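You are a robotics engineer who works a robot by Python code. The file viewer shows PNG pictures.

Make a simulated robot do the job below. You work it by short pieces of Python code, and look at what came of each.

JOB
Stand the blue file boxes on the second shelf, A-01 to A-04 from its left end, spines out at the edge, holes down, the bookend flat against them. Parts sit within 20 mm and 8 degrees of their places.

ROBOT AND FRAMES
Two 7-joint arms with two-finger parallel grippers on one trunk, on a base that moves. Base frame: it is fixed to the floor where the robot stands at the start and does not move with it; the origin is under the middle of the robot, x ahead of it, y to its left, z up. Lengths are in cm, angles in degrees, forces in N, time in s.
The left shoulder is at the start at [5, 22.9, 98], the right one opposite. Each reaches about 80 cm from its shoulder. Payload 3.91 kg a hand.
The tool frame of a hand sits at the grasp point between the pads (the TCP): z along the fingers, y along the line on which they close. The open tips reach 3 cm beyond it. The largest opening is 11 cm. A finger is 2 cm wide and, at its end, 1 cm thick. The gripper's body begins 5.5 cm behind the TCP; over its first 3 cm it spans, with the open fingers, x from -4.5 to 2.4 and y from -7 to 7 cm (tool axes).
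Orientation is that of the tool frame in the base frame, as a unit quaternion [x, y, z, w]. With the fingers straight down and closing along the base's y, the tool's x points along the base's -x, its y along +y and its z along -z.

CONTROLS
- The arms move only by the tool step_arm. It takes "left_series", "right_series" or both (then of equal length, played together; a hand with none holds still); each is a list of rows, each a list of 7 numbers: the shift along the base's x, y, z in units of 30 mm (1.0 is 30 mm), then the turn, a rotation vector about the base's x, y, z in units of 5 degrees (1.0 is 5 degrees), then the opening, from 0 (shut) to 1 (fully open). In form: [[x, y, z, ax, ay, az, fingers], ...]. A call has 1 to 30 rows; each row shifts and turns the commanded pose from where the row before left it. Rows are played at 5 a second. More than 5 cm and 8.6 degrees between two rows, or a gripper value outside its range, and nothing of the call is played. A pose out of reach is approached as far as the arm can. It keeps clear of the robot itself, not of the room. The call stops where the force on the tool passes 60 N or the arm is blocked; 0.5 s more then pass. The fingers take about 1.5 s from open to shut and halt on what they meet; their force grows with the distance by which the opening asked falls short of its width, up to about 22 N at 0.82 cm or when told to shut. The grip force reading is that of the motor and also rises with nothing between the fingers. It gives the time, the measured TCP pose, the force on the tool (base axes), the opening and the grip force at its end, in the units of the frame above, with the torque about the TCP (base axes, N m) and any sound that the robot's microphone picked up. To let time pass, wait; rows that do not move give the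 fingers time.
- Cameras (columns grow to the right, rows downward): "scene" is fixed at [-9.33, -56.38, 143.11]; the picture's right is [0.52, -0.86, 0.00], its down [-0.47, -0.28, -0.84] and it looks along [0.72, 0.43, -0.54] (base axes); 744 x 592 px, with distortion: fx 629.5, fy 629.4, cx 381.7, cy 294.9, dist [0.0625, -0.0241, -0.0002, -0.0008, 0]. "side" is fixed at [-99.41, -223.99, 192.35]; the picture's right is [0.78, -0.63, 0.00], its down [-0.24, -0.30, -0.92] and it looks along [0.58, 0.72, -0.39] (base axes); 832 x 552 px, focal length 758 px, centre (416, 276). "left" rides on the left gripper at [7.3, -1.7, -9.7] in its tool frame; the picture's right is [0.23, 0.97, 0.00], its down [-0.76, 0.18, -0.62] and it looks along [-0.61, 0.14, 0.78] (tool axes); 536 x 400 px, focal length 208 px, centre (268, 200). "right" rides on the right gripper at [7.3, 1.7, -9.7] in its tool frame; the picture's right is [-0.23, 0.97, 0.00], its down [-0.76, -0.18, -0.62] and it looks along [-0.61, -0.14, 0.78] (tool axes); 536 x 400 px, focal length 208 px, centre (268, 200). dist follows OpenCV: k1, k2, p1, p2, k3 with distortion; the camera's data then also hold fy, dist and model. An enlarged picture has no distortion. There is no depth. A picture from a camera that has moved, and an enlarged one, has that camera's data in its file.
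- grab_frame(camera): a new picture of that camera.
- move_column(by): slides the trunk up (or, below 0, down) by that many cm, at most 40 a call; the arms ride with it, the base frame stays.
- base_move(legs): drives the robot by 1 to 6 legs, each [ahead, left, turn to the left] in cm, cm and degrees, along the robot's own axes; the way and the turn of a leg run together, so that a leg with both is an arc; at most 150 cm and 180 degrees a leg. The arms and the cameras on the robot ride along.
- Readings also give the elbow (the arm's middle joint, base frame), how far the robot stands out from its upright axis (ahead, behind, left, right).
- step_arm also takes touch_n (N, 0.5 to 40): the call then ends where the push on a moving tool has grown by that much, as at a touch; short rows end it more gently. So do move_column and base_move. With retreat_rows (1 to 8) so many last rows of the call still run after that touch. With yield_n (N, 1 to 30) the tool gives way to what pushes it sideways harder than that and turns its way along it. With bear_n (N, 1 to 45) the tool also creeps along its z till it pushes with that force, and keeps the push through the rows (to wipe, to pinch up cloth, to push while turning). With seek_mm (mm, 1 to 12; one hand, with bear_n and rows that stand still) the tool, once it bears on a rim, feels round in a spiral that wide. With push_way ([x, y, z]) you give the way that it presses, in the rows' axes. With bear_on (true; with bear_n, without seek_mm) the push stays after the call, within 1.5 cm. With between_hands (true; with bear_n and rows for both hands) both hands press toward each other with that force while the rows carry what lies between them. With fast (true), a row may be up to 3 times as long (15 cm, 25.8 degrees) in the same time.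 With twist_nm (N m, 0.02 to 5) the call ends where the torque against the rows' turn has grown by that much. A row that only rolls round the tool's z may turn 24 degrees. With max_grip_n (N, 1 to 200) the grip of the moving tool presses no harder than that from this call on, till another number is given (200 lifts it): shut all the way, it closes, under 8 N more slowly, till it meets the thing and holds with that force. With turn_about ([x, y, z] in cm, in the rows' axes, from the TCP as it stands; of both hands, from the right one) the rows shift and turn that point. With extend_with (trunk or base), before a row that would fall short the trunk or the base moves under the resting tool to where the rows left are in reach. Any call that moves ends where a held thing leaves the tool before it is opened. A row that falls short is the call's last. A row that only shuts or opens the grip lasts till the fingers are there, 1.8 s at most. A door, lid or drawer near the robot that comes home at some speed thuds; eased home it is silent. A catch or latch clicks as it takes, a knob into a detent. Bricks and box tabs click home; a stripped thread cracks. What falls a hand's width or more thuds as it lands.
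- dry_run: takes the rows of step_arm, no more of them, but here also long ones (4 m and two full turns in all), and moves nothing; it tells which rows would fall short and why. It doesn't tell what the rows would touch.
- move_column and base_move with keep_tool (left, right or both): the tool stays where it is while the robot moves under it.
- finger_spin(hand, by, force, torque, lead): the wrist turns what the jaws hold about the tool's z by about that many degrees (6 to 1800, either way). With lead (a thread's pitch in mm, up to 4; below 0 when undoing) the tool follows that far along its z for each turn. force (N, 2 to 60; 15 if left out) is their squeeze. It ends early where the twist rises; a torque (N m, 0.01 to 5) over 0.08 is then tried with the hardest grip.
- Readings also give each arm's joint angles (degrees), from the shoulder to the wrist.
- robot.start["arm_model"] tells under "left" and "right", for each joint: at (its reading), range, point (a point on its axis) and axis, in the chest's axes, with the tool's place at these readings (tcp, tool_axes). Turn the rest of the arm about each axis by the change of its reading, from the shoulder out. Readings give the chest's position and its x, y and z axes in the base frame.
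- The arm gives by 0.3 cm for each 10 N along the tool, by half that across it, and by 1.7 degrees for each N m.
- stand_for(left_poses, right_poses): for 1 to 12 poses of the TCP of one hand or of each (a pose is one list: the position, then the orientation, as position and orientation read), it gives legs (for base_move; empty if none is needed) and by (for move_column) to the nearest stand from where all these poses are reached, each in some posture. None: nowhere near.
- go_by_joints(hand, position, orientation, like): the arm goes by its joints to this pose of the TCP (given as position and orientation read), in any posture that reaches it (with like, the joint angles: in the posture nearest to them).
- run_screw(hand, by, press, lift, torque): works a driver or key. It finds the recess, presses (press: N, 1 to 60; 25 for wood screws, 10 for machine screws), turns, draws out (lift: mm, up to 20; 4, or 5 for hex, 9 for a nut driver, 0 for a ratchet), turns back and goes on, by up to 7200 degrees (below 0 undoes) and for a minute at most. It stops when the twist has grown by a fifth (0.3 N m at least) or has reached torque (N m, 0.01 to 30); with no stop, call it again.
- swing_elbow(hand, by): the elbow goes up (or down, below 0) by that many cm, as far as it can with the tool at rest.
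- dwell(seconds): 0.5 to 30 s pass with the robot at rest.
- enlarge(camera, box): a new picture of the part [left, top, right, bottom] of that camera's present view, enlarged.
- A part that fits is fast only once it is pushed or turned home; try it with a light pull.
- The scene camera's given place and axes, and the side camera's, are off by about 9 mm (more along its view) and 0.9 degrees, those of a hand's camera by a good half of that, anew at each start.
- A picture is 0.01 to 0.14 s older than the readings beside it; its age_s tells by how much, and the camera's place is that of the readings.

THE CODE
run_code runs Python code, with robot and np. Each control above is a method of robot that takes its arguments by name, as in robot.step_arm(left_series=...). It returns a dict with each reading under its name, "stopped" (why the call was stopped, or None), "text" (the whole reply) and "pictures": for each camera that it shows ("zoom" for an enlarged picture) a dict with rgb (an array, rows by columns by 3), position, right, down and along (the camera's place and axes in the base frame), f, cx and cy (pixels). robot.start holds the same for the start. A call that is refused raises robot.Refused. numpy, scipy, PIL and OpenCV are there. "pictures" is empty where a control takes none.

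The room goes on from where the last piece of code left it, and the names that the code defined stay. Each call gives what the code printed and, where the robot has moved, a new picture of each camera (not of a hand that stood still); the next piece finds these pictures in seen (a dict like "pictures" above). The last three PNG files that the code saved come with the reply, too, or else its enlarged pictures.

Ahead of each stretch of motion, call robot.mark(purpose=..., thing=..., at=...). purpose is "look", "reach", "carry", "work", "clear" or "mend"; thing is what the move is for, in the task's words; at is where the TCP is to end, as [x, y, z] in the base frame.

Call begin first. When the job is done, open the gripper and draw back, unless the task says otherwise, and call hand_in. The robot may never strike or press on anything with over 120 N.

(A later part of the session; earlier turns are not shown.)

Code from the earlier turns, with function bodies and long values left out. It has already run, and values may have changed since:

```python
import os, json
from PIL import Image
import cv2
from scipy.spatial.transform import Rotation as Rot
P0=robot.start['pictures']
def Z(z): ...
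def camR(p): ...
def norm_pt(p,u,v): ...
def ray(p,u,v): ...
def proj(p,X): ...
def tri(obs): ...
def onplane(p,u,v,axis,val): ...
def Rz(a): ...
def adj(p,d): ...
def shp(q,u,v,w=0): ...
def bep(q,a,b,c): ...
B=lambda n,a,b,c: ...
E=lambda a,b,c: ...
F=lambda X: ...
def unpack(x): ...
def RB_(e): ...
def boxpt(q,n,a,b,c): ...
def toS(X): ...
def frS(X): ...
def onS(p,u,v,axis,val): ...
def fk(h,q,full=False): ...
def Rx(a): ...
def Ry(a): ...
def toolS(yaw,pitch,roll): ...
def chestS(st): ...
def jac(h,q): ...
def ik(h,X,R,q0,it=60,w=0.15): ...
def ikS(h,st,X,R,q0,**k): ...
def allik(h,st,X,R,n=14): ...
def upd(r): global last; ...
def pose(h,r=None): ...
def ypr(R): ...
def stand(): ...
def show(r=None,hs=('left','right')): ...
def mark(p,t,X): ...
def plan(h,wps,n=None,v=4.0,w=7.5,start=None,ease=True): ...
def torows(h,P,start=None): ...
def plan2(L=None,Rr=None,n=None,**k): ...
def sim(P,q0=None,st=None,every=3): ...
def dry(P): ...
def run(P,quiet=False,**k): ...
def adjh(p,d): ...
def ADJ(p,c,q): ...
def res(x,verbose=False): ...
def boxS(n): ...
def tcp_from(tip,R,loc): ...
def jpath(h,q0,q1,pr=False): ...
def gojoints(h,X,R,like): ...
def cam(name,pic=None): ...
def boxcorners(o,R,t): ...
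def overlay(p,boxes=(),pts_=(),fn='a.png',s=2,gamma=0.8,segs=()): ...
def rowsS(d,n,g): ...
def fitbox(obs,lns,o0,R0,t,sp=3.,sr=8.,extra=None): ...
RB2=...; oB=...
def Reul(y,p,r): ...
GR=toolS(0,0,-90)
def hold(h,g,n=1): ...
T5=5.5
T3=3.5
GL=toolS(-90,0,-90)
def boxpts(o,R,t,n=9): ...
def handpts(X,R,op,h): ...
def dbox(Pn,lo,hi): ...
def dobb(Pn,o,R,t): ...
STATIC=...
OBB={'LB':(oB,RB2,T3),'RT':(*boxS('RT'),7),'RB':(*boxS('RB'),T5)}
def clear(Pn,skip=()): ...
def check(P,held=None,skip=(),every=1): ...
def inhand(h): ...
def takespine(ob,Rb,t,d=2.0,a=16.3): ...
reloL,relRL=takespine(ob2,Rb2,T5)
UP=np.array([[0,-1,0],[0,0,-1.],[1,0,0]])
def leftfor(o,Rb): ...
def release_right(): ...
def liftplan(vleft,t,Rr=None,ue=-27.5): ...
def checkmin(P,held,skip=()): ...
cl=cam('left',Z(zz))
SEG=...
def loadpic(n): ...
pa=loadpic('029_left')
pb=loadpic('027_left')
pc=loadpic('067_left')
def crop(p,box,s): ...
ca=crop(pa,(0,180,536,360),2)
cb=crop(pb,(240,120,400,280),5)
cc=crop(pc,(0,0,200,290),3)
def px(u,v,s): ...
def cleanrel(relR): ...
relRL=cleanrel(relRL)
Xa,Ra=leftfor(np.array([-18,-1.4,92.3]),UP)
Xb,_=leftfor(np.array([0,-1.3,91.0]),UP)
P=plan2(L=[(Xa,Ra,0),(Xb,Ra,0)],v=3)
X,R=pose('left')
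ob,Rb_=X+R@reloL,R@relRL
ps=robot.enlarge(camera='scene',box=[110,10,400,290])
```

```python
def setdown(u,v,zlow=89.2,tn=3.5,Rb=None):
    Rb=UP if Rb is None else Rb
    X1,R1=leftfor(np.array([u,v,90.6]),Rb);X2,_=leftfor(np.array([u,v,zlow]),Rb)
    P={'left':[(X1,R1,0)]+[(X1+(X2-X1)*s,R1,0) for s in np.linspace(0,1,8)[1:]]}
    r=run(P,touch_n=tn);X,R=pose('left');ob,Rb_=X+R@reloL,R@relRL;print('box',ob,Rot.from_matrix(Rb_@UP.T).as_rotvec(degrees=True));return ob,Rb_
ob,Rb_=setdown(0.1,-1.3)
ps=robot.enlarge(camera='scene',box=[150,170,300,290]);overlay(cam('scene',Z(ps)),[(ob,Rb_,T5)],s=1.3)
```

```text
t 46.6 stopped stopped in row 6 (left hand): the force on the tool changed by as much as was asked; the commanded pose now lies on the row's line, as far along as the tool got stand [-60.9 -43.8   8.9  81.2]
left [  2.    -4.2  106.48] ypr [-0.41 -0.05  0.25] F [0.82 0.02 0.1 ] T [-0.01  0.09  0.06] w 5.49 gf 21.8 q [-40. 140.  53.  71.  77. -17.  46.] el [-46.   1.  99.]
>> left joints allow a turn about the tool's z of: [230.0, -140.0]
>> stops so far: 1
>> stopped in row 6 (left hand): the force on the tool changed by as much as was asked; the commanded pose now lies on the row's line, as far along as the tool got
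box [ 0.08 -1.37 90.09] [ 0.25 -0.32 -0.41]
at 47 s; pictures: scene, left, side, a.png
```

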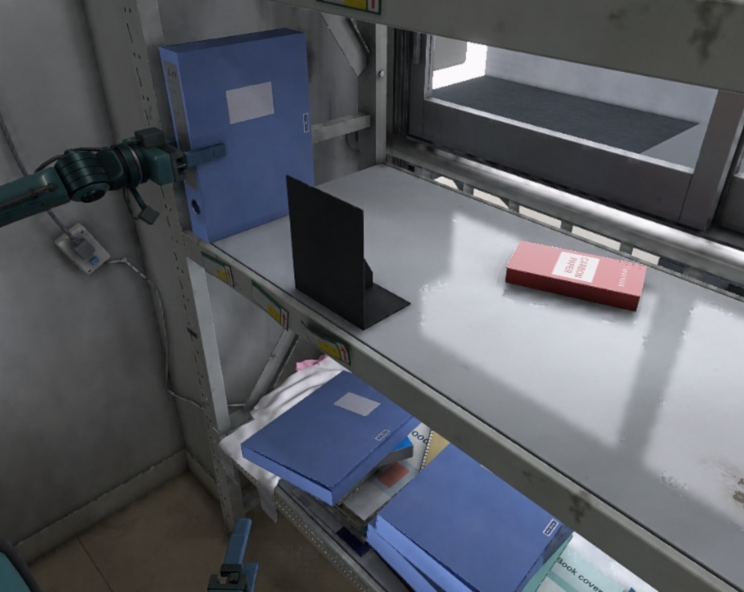

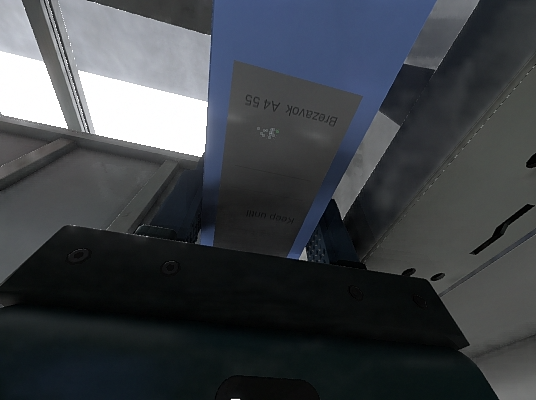

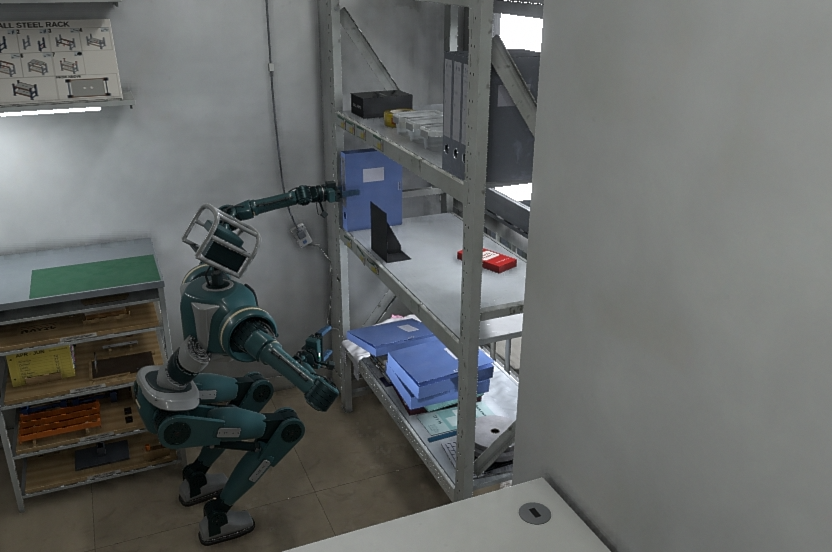

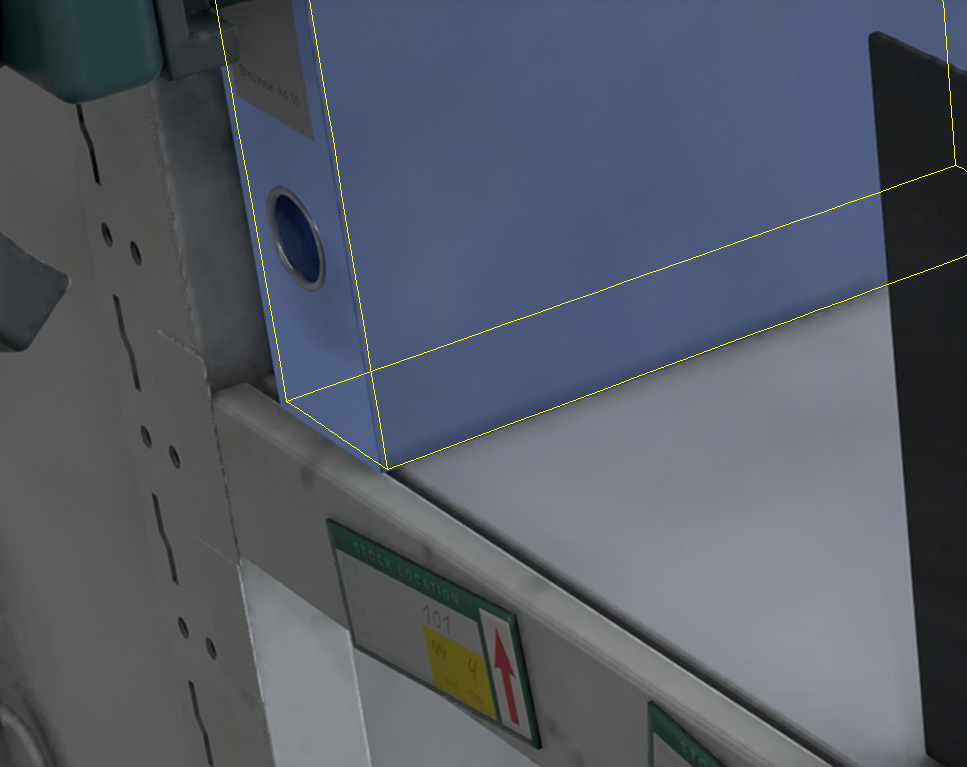

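```python
def letgo(t,extra=1.0,back=8,dv=0):
    X,R=pose('left');g=(t+extra)/11;Xe=X+[-back,dv,0];mark('clear','blue file box',Xe)
    P={'left':[(X+[0,dv,0],R,g)]*3+[(X+[-back*s,dv,0],R,g) for s in(0.12,0.3,0.5,0.75,1)]}
    return run(P)
r=letgo(T5)
ps=robot.enlarge(camera='scene',box=[110,10,400,290]);overlay(cam('scene',Z(ps)),[(ob,Rb_,T5)],s=1.5)
```

```text
t 49.0 stopped None stand [-60.9 -43.8   8.9  81.2]
left [ -6.09  -4.09 106.41] ypr [-0.25 -0.05  0.25] F [0.62 0.38 0.  ] T [ 0.    0.   -0.02] w 6.48 gf 0.1 q [-29. 127.  52.  91.  66. -25.  54.] el [-53.   5.  98.]
>> left joints allow a turn about the tool's z of: [300.0, -130.0]
>> stops so far: 1
at 49 s; pictures: scene, left, side, a.png
```

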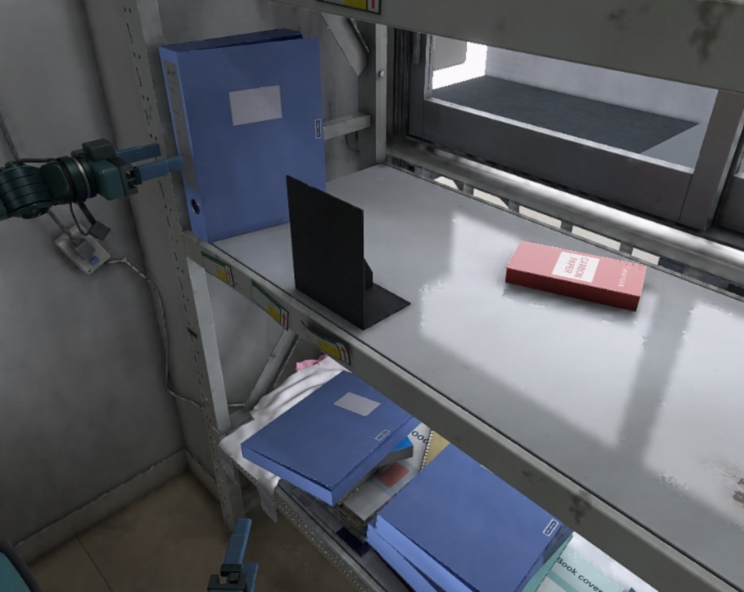

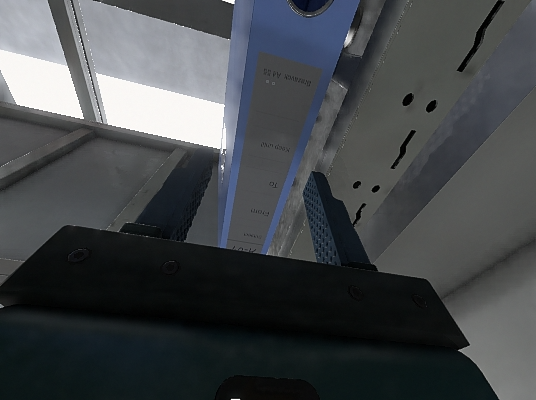

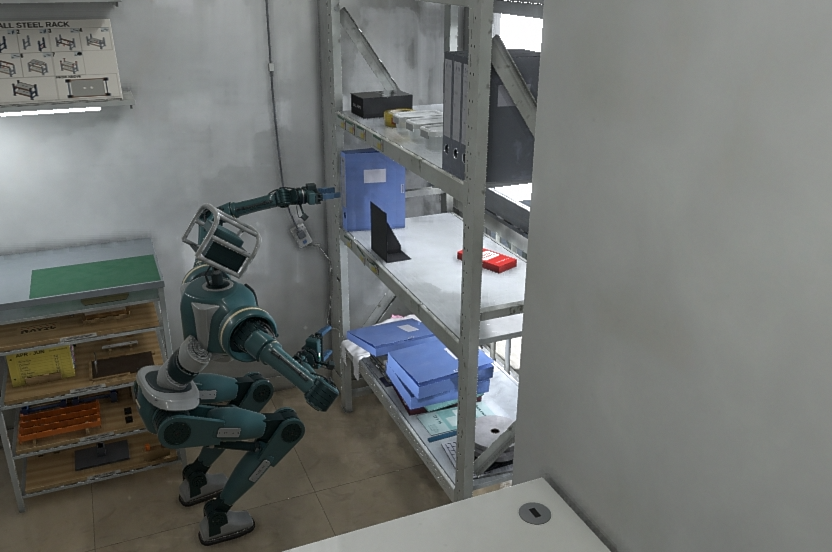

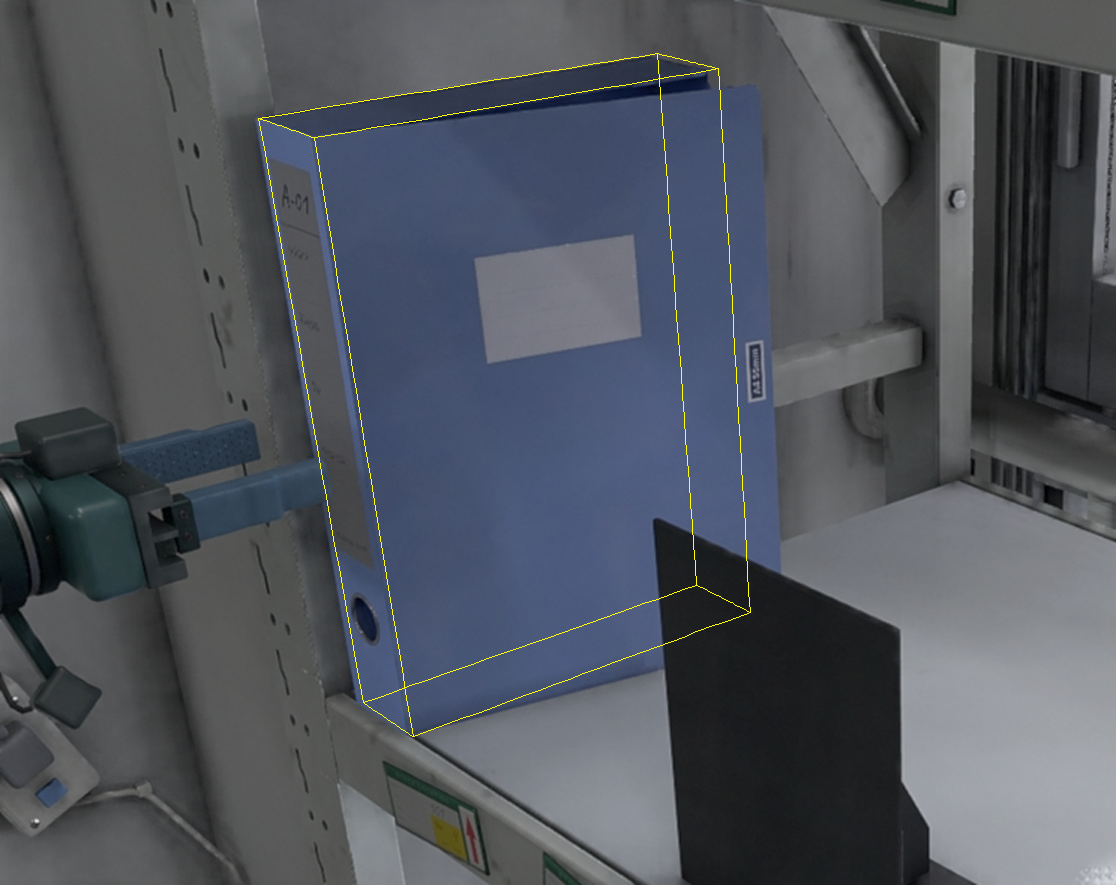

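```python
OBB['A1']=(ob,Rb_,T5)
ps=robot.enlarge(camera='scene',box=[220,350,440,525]);cs=cam('scene',Z(ps))
pr=robot.enlarge(camera='right',box=[290,0,480,142]);cr=cam('right',Z(pr))
overlay(cs,[(oB,RB2,T3)],s=1.4);overlay(cr,[(oB,RB2,T3)],s=2,fn='b.png',gamma=0.6)
```

```text
at 49 s; pictures: a.png, b.png
```

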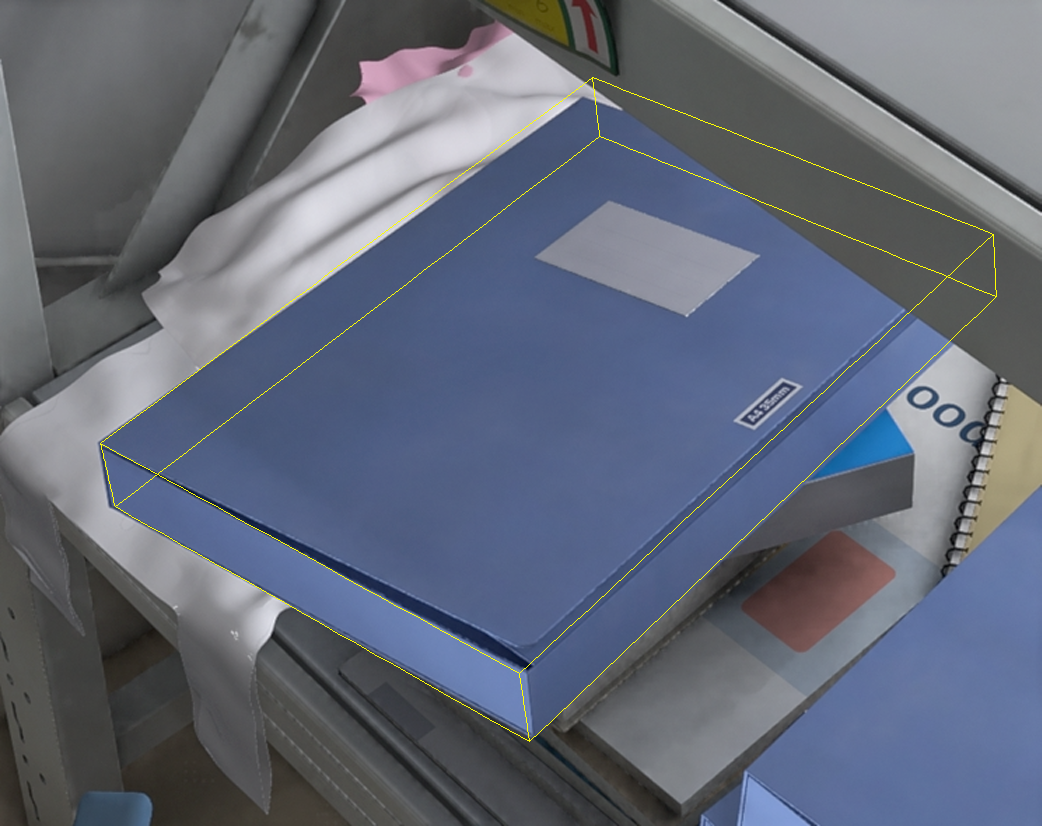

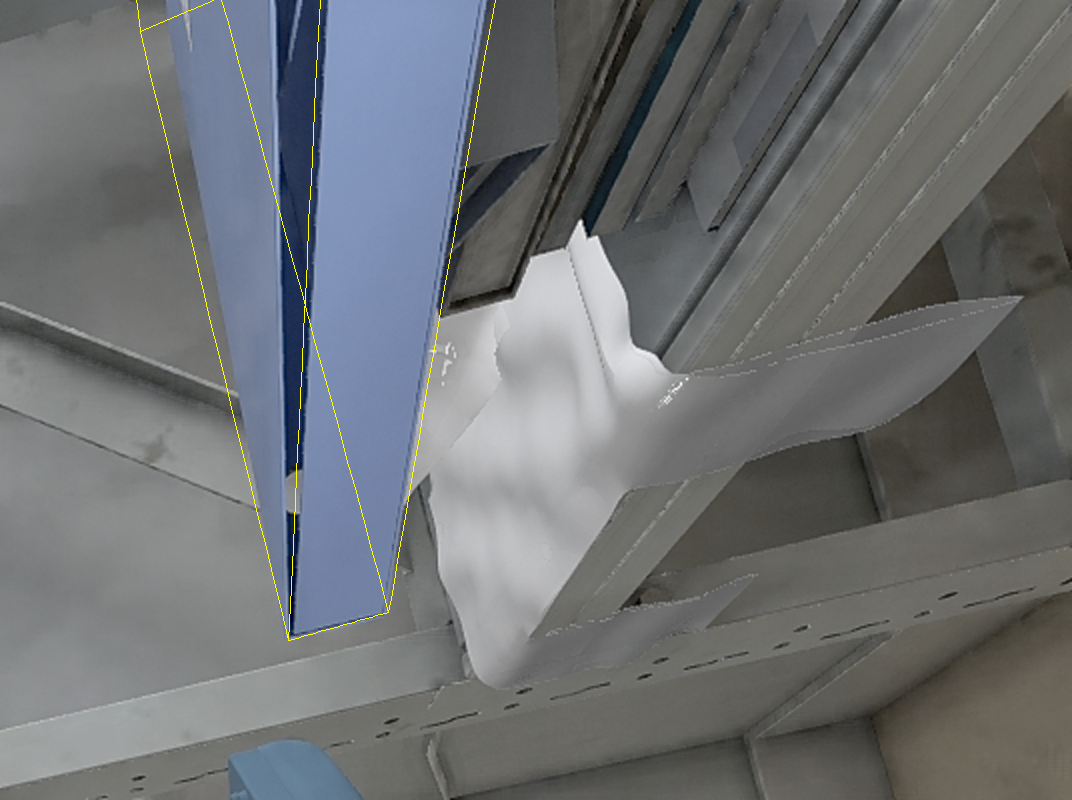

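```python
l53=cam('left',loadpic('059_left'));r55=cam('right',loadpic('055_right'));r59=cam('right',loadpic('059_right'))
oB,RB2=fitbox([(cs,1.4,(99,445),(0,0,1)),(cs,1.4,(110,506),(0,0,0)),(cs,1.4,(530,670),(0,1,1)),(cs,1.4,(533,737),(0,1,0)),(cs,1.4,(584,96),(1,0,1)),(cr,2,(290,637),(0,0,1)),(cr,2,(388,613),(0,0,0)),(l53,2,(607,226),(0,0,1)),(l53,2,(669,234),(0,0,0))],
 [(cs,1.4,(953,344),(0,1,0),(1,1,0)),(cr,2,(494,0),(0,0,0),(0,1,0))],oB,RB2,T3)
OBB['LB']=(oB,RB2,T3)
Xc,e=tri([(cr,*px(556,142,2)),(l53,*px(686,95,2)),(r55,374,92),(r59,401,74)]);print(toS(Xc),e,(toS(Xc)-oB)@RB2)
Xc,e=tri([(cr,*px(514,297,2)),(l53,*px(694,235,2))]);print(toS(Xc),e,(toS(Xc)-oB)@RB2)
Xg=oB+RB2@[4.0-3,-11,T3/2];Rg=RB2@GR
fs=[(Xg+Rg@[x,y,3],Xg+Rg@[x,y,-4]) for x in(-1,1) for y in(3.3,4.2)]+[(Xg+Rg@[-1,y,3],Xg+Rg@[1,y,3]) for y in(3.3,4.2)]
overlay(r59,[(oB,RB2,T3)],segs=fs,gamma=.6);overlay(l53,[(oB,RB2,T3)],segs=fs,fn='b.png',gamma=.6)
```

```text
o [ -4.66 -15.74  46.64] ypr [ 9.73  3.94 -6.46] res [ 0.5 -1.3  0.9  1.5 -0.8 -1.   1.7  0.9 -0.2 -0.5 -1.2  1.5  0.1  1.3  0.8  0.6  1.7  0.1 -0.8  0. ]
[  0.68 -28.62  44.97] [0.22, 0.05, 0.14, 0.14] [  3.19 -13.35  -2.97]
[  2.79 -20.26  42.06] [0.23, 0.23] [ 6.88 -5.22 -4.74]
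at 49 s; pictures: a.png, b.png
```

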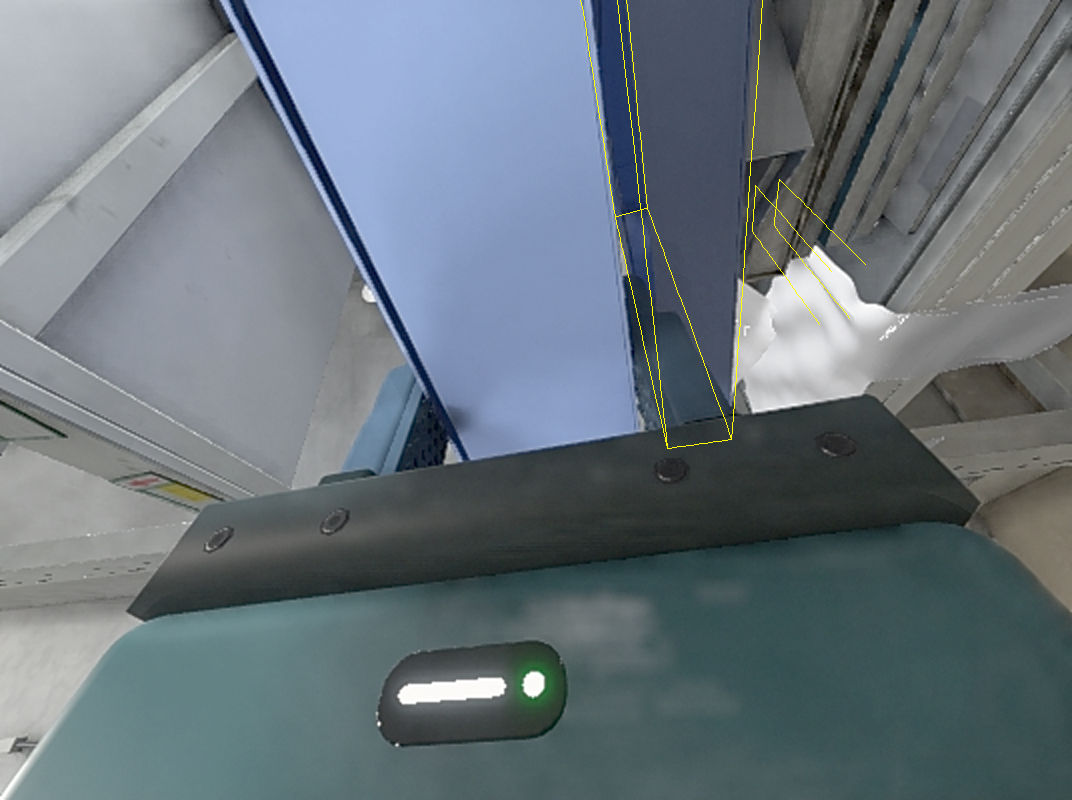

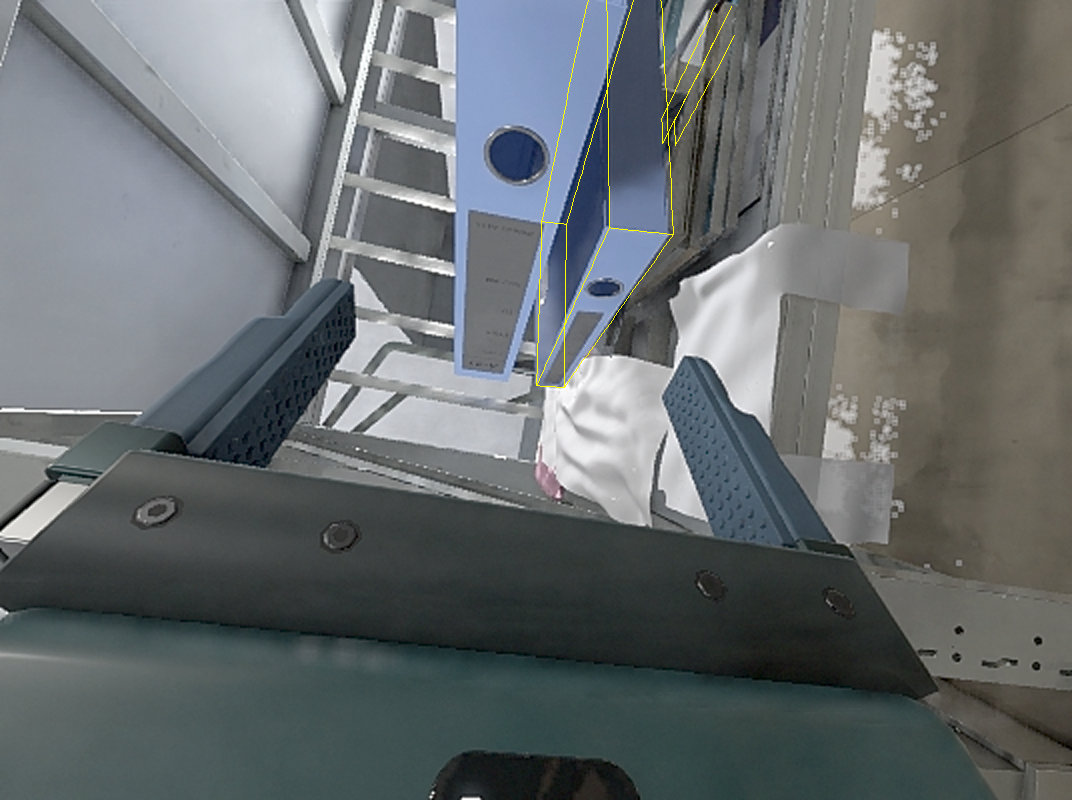

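```python
Rg=RB2@Rz(8)@GR;Xg=oB+RB2@[4.3-3,-9.8,T3/2]
Lwait=(np.array([-21.,-14,64.5]),toolS(-45,0,-90))
def leftback(t): return [((-15,-5,101),toolS(-10,0,-8),0.7),((-21,-9,84),toolS(-35,0,-45),0.75),(Lwait[0],Lwait[1],(t+3.8)/11)]
P=plan2(L=leftback(T3),Rr=[(Xg-12*Rg[:,2]+[0,-3,2.5],Rg,0.7),(Xg-6.5*Rg[:,2]+RB2@[0,0,0.3],Rg,0.64)],v=4,w=7)
check(P,every=2);sim(P);d=dry(P)
```

```text
left [0, ('post', 3.9)] [2, ('post', 9.9)] [4, ('tags', 11.8)] [6, ('tags', 12.5)] [8, ('tags', 13.5)] [10, ('tags', 15.8)] [12, ('tags', 17.5)] [14, ('chest', 17.5)] [16, ('knees', 16.0)]
right [0, ('knees', 11.4)] [2, ('knees', 9.3)] [4, ('knees', 7.3)] [6, ('knees', 5.6)] [8, ('knees', 4.5)] [10, ('knees', 5.2)] [12, ('knees', 7.1)] [14, ('LB', 4.5)] [16, ('LB', 2.5)]
left 2 [-14.66  -4.92 101.43] [-17. 108.  46. 111.  73. -25.  49.] err 0.00 el [-60.   9.  91.] wr [-33.  -2. 101.]
left 5 [-18.8   -6.5   94.13] [-12.  92.  39. 121.  94. -24.  35.] err 0.00 el [-62.  11.  83.] wr [-37.   0.  95.]
left 8 [-20.91  -8.51  85.99] [ -7.  75.  27. 125. 114. -27.  18.] err 0.00 el [-63.  10.  74.] wr [-37.   2.  86.]
left 11 [-21.   -10.58  77.67] [ -5.  61.  17. 124. 115. -33.  20.] err 0.00 el [-63.   7.  66.] wr [-36.   1.  78.]
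left 14 [-21.   -12.82  68.98] [ -7.  47.  10. 120. 115. -41.  23.] err 0.00 el [-64.   2.  60.] wr [-35.   0.  69.]
left 16 [-21.  -14.   64.5] [ -7.  39.   8. 115. 115. -46.  24.] err 0.00 el [-64.  -1.  57.] wr [-34.  -1.  65.]
right 2 [-21.07 -43.16  61.13] [ 39.  49. -86. 134. -48. -55.   0.] err 0.00 el [-35. -85.  64.] wr [-36. -55.  62.]
right 5 [-18.83 -39.22  58.12] [ 34.  35. -81. 123. -47. -60.  -7.] err 0.00 el [-35. -79.  59.] wr [-35. -49.  59.]
right 8 [-16.18 -35.46  55.45] [ 30.  23. -77. 111. -49. -62. -11.] err 0.00 el [-36. -73.  56.] wr [-33. -44.  57.]
right 11 [-13.25 -31.85  53.09] [ 28.  11. -72.  96. -52. -63. -13.] err 0.00 el [-37. -67.  54.] wr [-31. -38.  55.]
right 14 [ -9.74 -28.44  51.09] [ 30.   3. -70.  81. -55. -58.  -8.] err 0.00 el [-36. -63.  55.] wr [-28. -34.  53.]
right 16 [ -7.73 -26.82  50.23] [ 33.  -1. -69.  72. -57. -55.  -5.] err 0.00 el [-36. -61.  55.] wr [-26. -33.  52.]
right hand would fall short: row 5, 6, 7, 8, 9 (row 5: the arm would meet the robot's body; short by 0.7 cm and 1.0 degrees; another posture of the arm reaches the last pose; with extend_with the robot looks for a place from which the rows are in reach)
at 49 s; pictures: scene, side
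```

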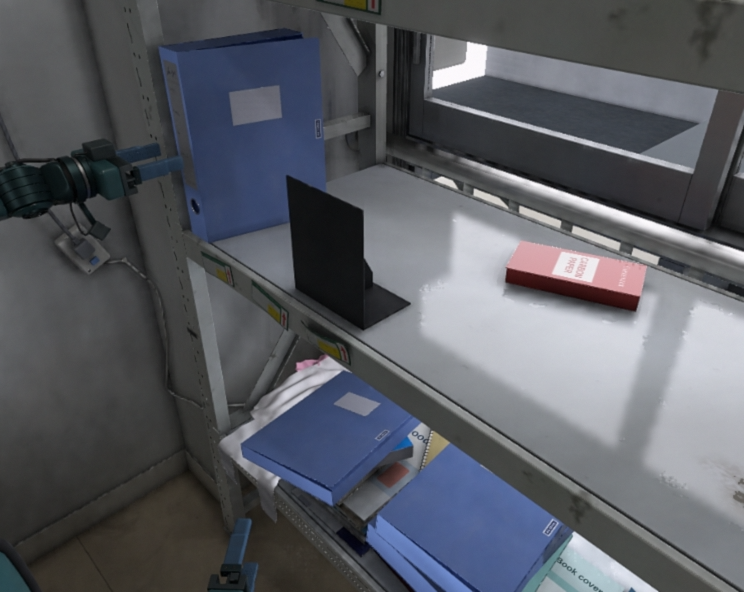

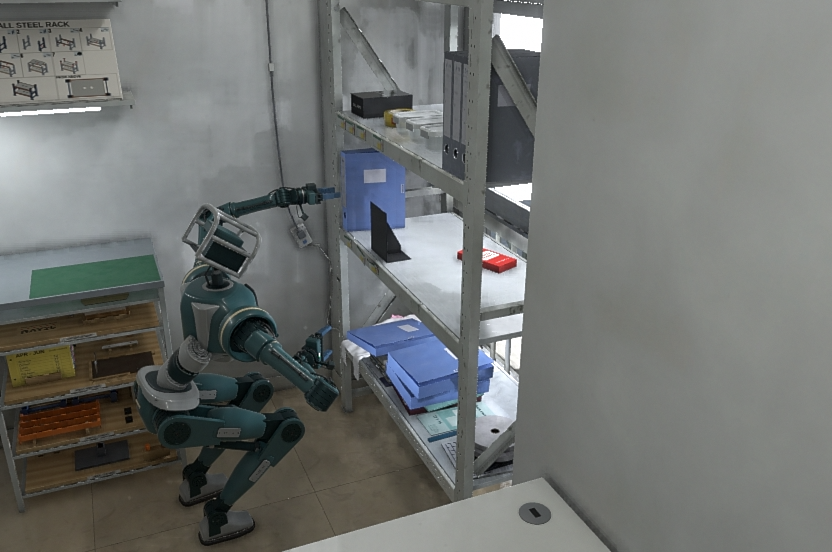

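```python
def tryrun(P,m=None,**k):
    d=dry(P)
    if 'every row' in d['text']:
        if m: mark(*m)
        return run(P,**k)
P=plan2(L=leftback(T3),Rr=[((-13,-35,57),toolS(28,3,-93),0.7),(Xg-6.3*Rg[:,2]+RB2@[0,0,0.3],Rg,0.64)],v=4,w=7)
check({'right':P['right']},every=2)
r=tryrun(P,('reach','blue file box A-02',Xg))
pr=robot.grab_frame(camera='right')['pictures']['right']
fs=[(Xg+Rg@[x,y,3],Xg+Rg@[x,y,-4]) for x in(-1,1) for y in(3.3,4.2)]+[(Xg+Rg@[-1,y,3],Xg+Rg@[1,y,3]) for y in(3.3,4.2)]
overlay(cam('right',pr),[(oB,RB2,T3)],segs=fs,gamma=.6)
```

```text
right [0, ('knees', 11.6)] [2, ('knees', 10.4)] [4, ('knees', 9.1)] [6, ('knees', 8.0)] [8, ('knees', 7.6)] [10, ('LB', 7.5)] [12, ('LB', 5.3)] [14, ('LB', 3.3)] [16, ('LB', 2.3)]
every row is in reach
t 52.8 stopped None stand [-60.9 -43.7   8.9  81.1]
left [-20.69 -13.99  64.68] ypr [-45.07  -0.16 -90.04] F [-0.08  0.29  0.6 ] T [-0.04 -0.02  0.  ] w 7.28 gf 0.2 q [ -8.  57.  -4. 115. 140. -31.   6.] el [-64.   5.  64.]
right [ -7.58 -26.71  49.95] ypr [ 17.89   4.78 -95.92] F [-0.32 -0.71  0.5 ] T [ 0.03 -0.   -0.01] w 7.05 gf 0.0 q [ 45.   2. -88.  72. -44. -65.   5.] el [-31. -61.  59.]
>> left joints allow a turn about the tool's z of: [200.0, -180.0]
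>> right joints allow a turn about the tool's z of: [10.0, -220.0]
>> stops so far: 1
at 53 s; pictures: scene, right, left, side, a.png
```

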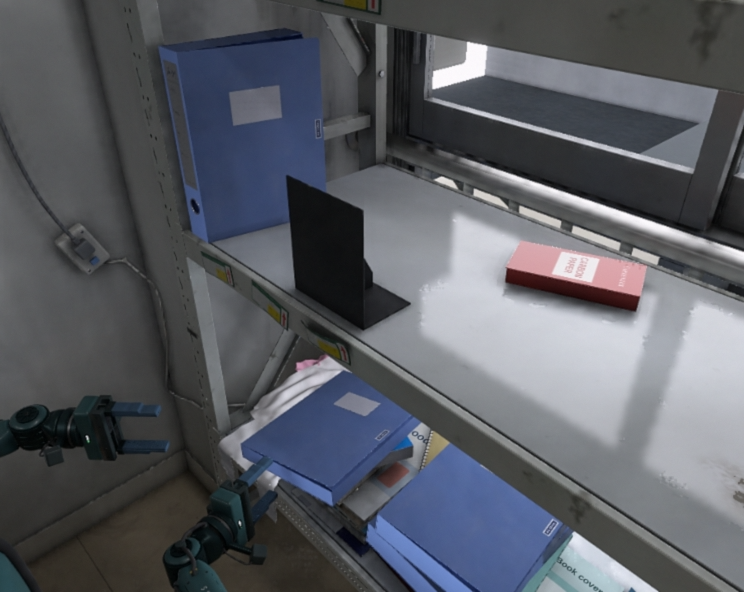

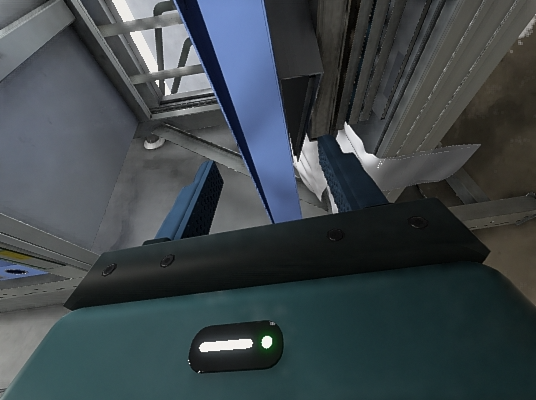

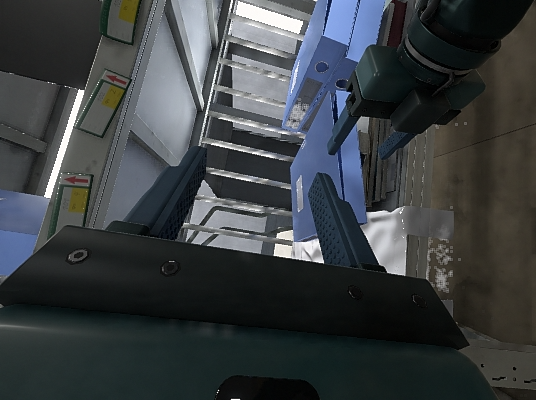

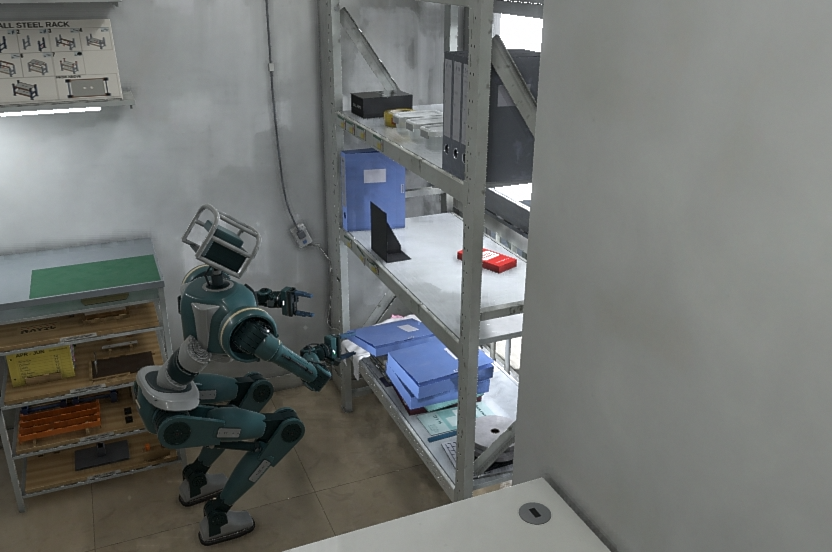

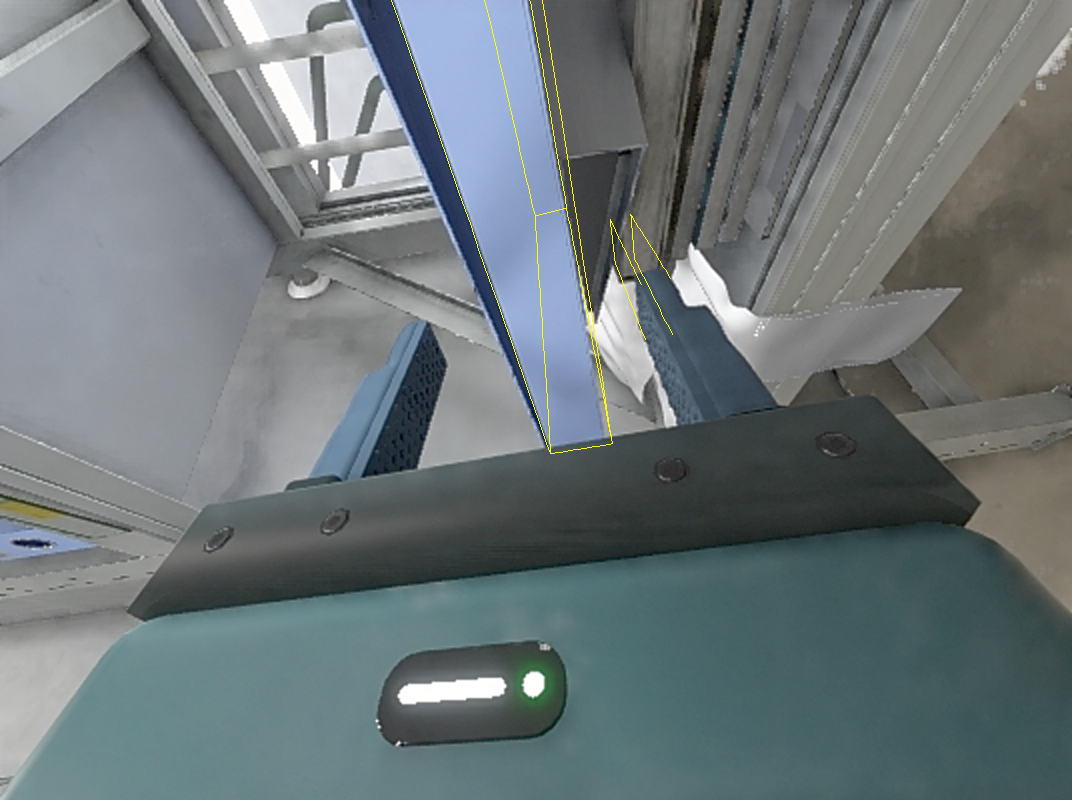

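```python
zl=robot.enlarge(camera='left', box=[265,75,355,142])
im=cv2.rotate(Z(zl)['rgb'],cv2.ROTATE_180)
im=np.clip((im/255.)**0.8*255*1.1,0,255).astype(np.uint8)
Image.fromarray(im[30:260,180:460]).resize((1120,1150),Image.LANCZOS).save('a.png')
Xg=Xg+RB2@[0,0,0.15]
P=plan2(Rr=[(Xg,Rg,0.58)],v=1.6)
r=tryrun(P,touch_n=4)
```

```text
every row is in reach
t 55.8 stopped None stand [-60.9 -43.7   8.9  81.1]
right [ -1.64 -25.01  49.74] ypr [ 17.89   4.78 -95.92] F [-0.26 -0.18  0.7 ] T [ 0.02  0.01 -0.04] w 6.36 gf 0.0 q [ 49.  -5. -85.  54. -45. -54.  11.] el [-30. -57.  61.]
>> right joints allow a turn about the tool's z of: [60.0, -210.0]
>> stops so far: 1
at 56 s; pictures: scene, right, side, a.png
```

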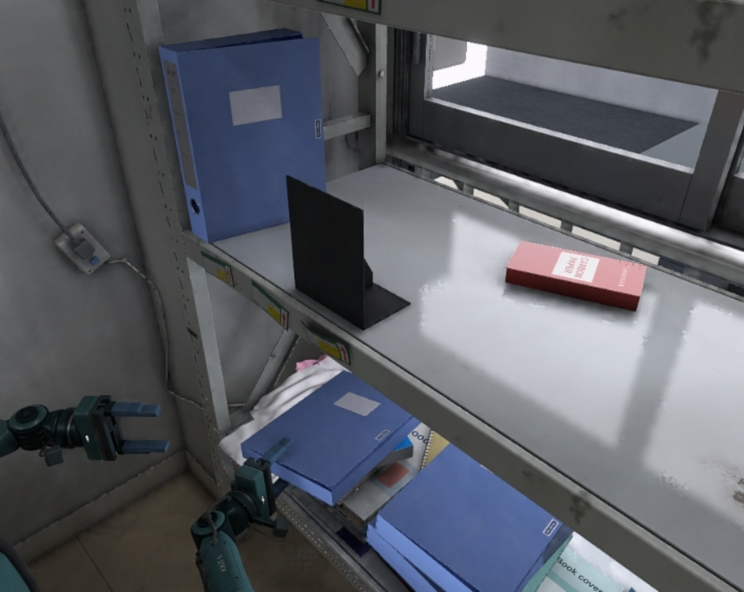

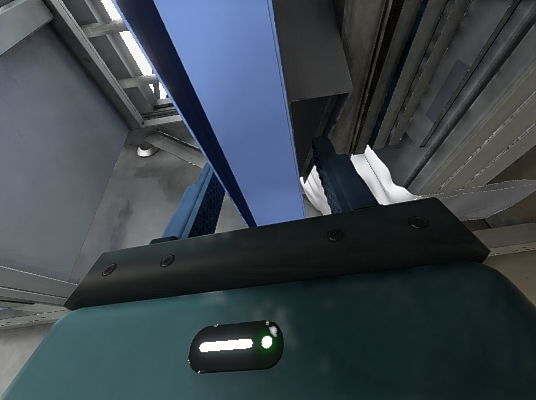

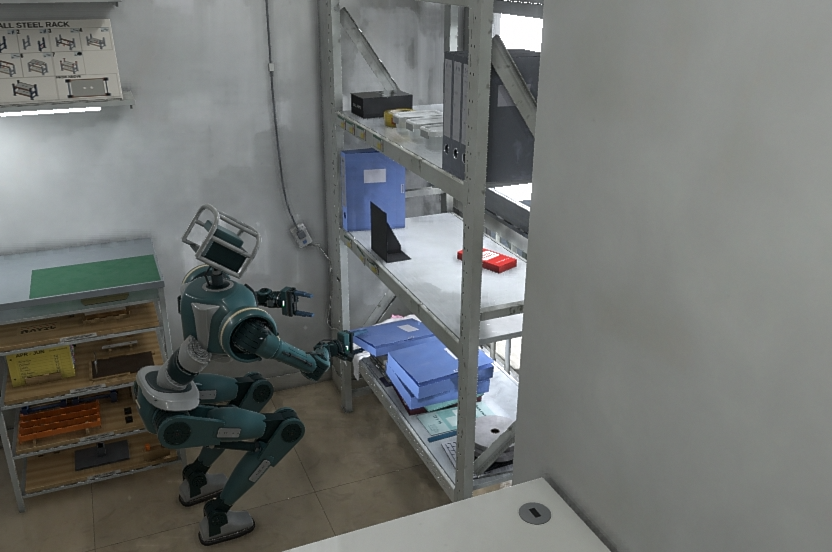

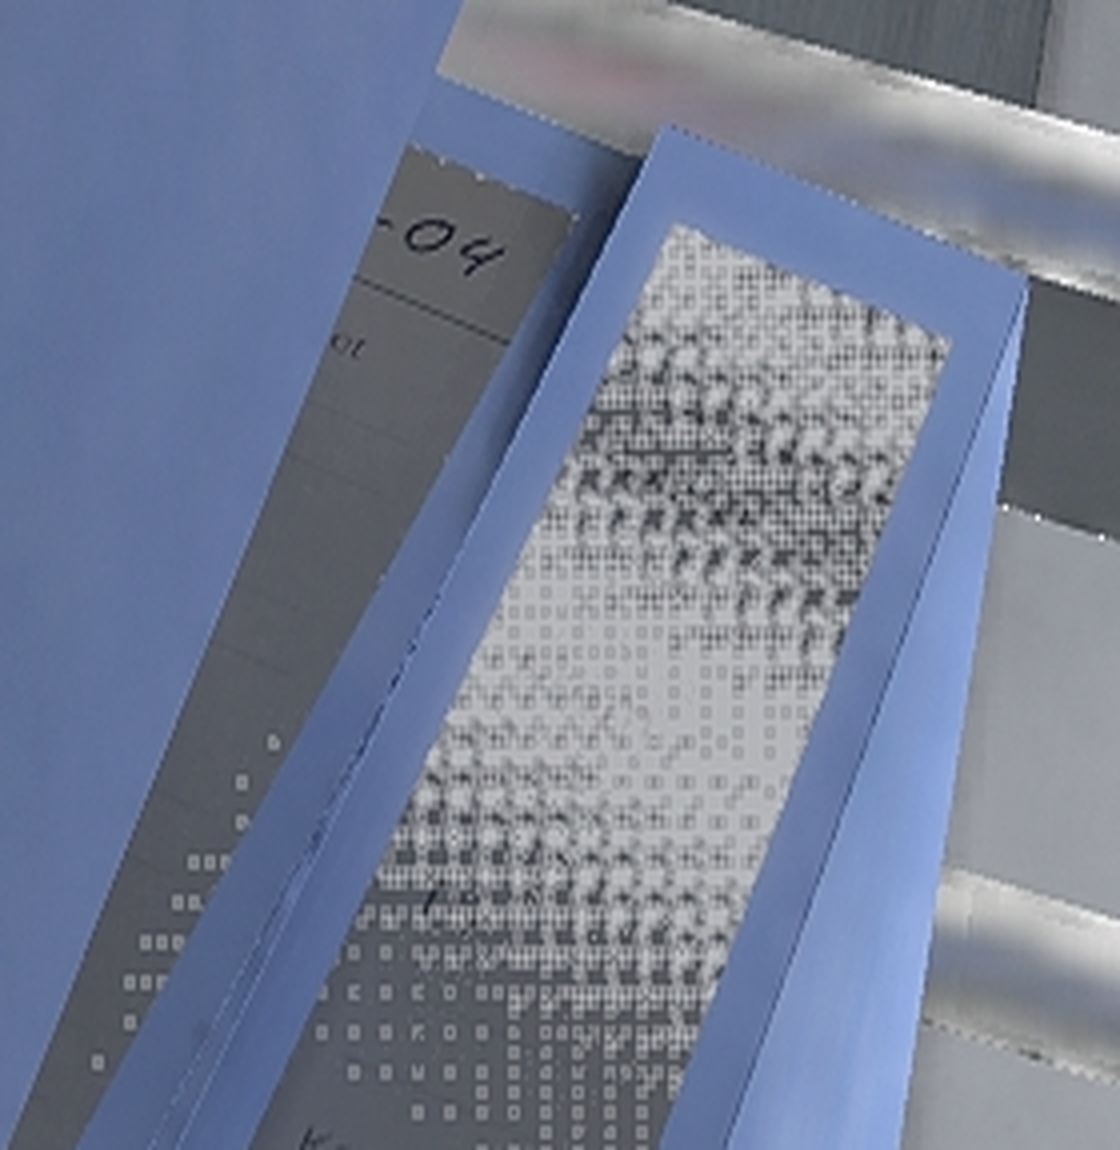

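```python
def closeright(ob,Rb,t):
    X,R=pose('right');r=run({'right':[(X,R,0.0)]});X,R=pose('right')
    relo=(ob-X)@R;relR=R.T@Rb
    # the pads fix the box's plane
    n=relR[:,2];rv=np.cross(n,[0,-1,0]);relR=Rot.from_rotvec(rv).as_matrix()@relR;relo[1]=t/2
    return relo,relR
relo,relR=closeright(oB,RB2,T3);print(relo)
def handplan(t,first,psi=45,XhR=(-17,-41,64)):
    Rh=Reul(psi,0,0);XhR=np.array(XhR,float);RhR=Rh@relR.T;oh=XhR+RhR@relo
    XgL=oh+Rh@[16.3,-2.0,t/2];RgL=Rh@GL
    P=plan2(Rr=first+[(XhR,RhR,0)],L=[(XgL+Rh@[0,8.5,0],RgL,(t+3.8)/11)],v=3,w=5)
    print('gap to left',[float(round(dobb(handpts(xl,rl,g*11,'left'),xr+rr@relo,rr@relR,t),1)) for (xl,rl,g),(xr,rr,_) in zip(P['left'],P['right'])])
    return P
X,R=pose('right');del OBB['LB']
P=handplan(T3,[(X+[-2.5,-1,3.5],Reul(11,0,-3)@relR.T,0),((-11,-32,59.5),Reul(25,0,0)@relR.T,0)])
check({'right':P['right']},('right',relo,relR,T3));d=dry(P)
```

```text
t 56.5 stopped None stand [-60.9 -43.7   8.9  81.1]
right [ -1.51 -24.95  49.51] ypr [ 17.65   4.99 -95.93] F [ 0.26  0.18 -0.4 ] T [ 0.04  0.16 -0.01] w 3.48 gf 21.8 q [ 49.  -5. -85.  53. -45. -54.  12.] el [-30. -57.  61.]
>> right joints allow a turn about the tool's z of: [60.0, -210.0]
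>> heard: thud
>> stops so far: 1
[-9.98  1.75  0.04]
gap to left [15.1, 12.0, 8.9, 6.1, 4.6, 4.2, 4.5, 4.6, 4.4, 4.1, 4.0]
right [0, ('shelf1', 8.1), ('RB', 7.7)] [1, ('shelf1', 10.2), ('RB', 7.5)] [2, ('shelf1', 12.5), ('RB', 7.4)] [3, ('RB', 13.0), ('RB', 7.5)] [4, ('knees', 12.0), ('RB', 7.7)] [5, ('knees', 11.2), ('RT', 7.1)] [6, ('knees', 10.9), ('RT', 6.5)] [7, ('knees', 11.0), ('RT', 6.2)] [8, ('knees', 11.3), ('RT', 6.3)] [9, ('knees', 11.9), ('RT', 6.4)] [10, ('knees', 12.1), ('RT', 6.5)]
every row is in reach
at 57 s; pictures: scene, right, side
```

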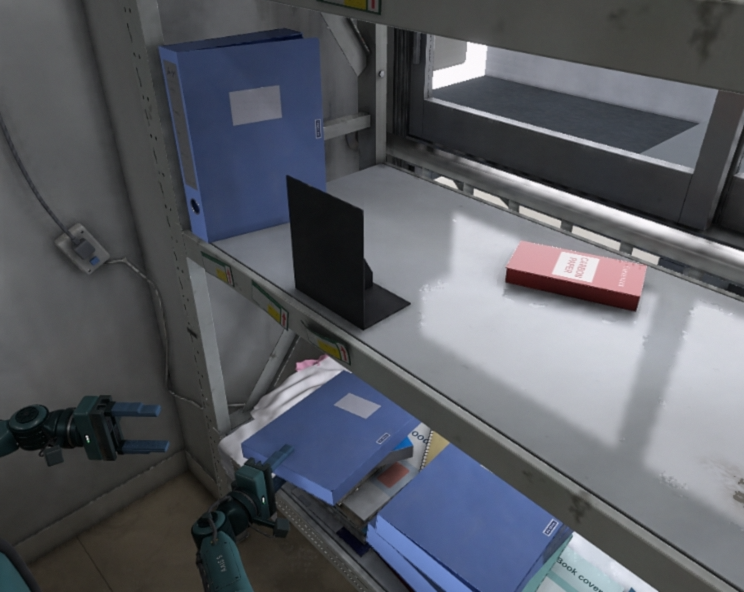

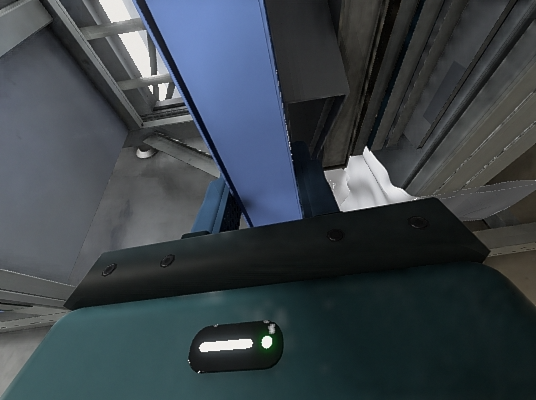

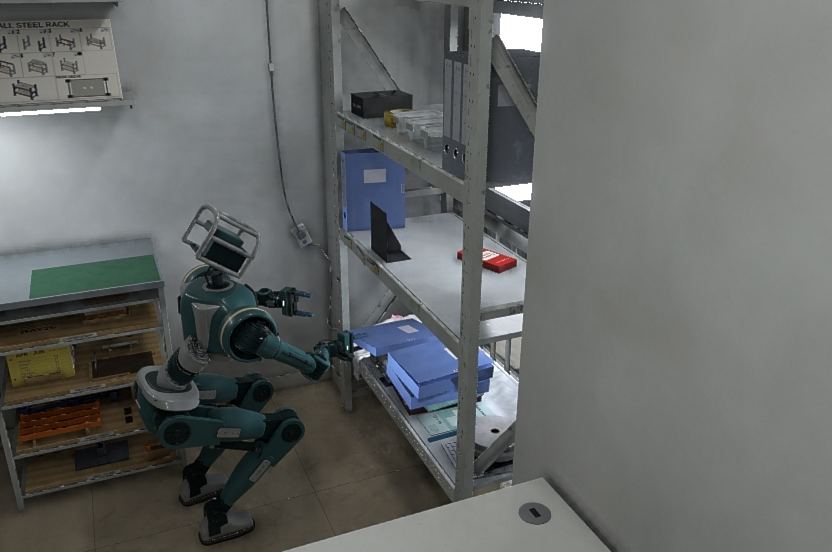

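```python
mark('carry','blue file box A-02',P['right'][-1][0]);r=run(P)
def lookhand(t):
    global ob,Rb_,cs,cl
    X,R=pose('right');ob,Rb_=X+R@relo,R@relR
    ps=robot.enlarge(camera='scene',box=[130,370,400,585]);cs=cam('scene',Z(ps))
    pl=robot.grab_frame(camera='left')['pictures']['left'];cl=cam('left',pl)
    overlay(cs,[(ob,Rb_,t)],s=1.4);overlay(cl,[(ob,Rb_,t)],fn='b.png')
lookhand(T3)
```

```text
t 59.2 stopped None stand [-60.8 -43.7   8.9  81.1]
left [-18.12 -18.89  63.85] ypr [-45.23   0.35 -90.07] F [ 0.39  0.11 -0.2 ] T [-0.01  0.02  0.02] w 7.28 gf 0.2 q [  5.  55. -20. 115. 132. -23.  12.] el [-60.   5.  63.]
right [-17.22 -40.92  64.17] ypr [ 52.78   0.25 -89.67] F [-0.02 -0.32 -2.4 ] T [-0.17  0.22 -0.02] w 3.48 gf 22.1 q [ 53.  52. -87. 127. -44. -34.  12.] el [-32. -86.  69.]
>> left joints allow a turn about the tool's z of: [200.0, -180.0]
>> right joints allow a turn about the tool's z of: [270.0, -220.0]
>> stops so far: 1
at 59 s; pictures: scene, right, left, side, a.png, b.png
```

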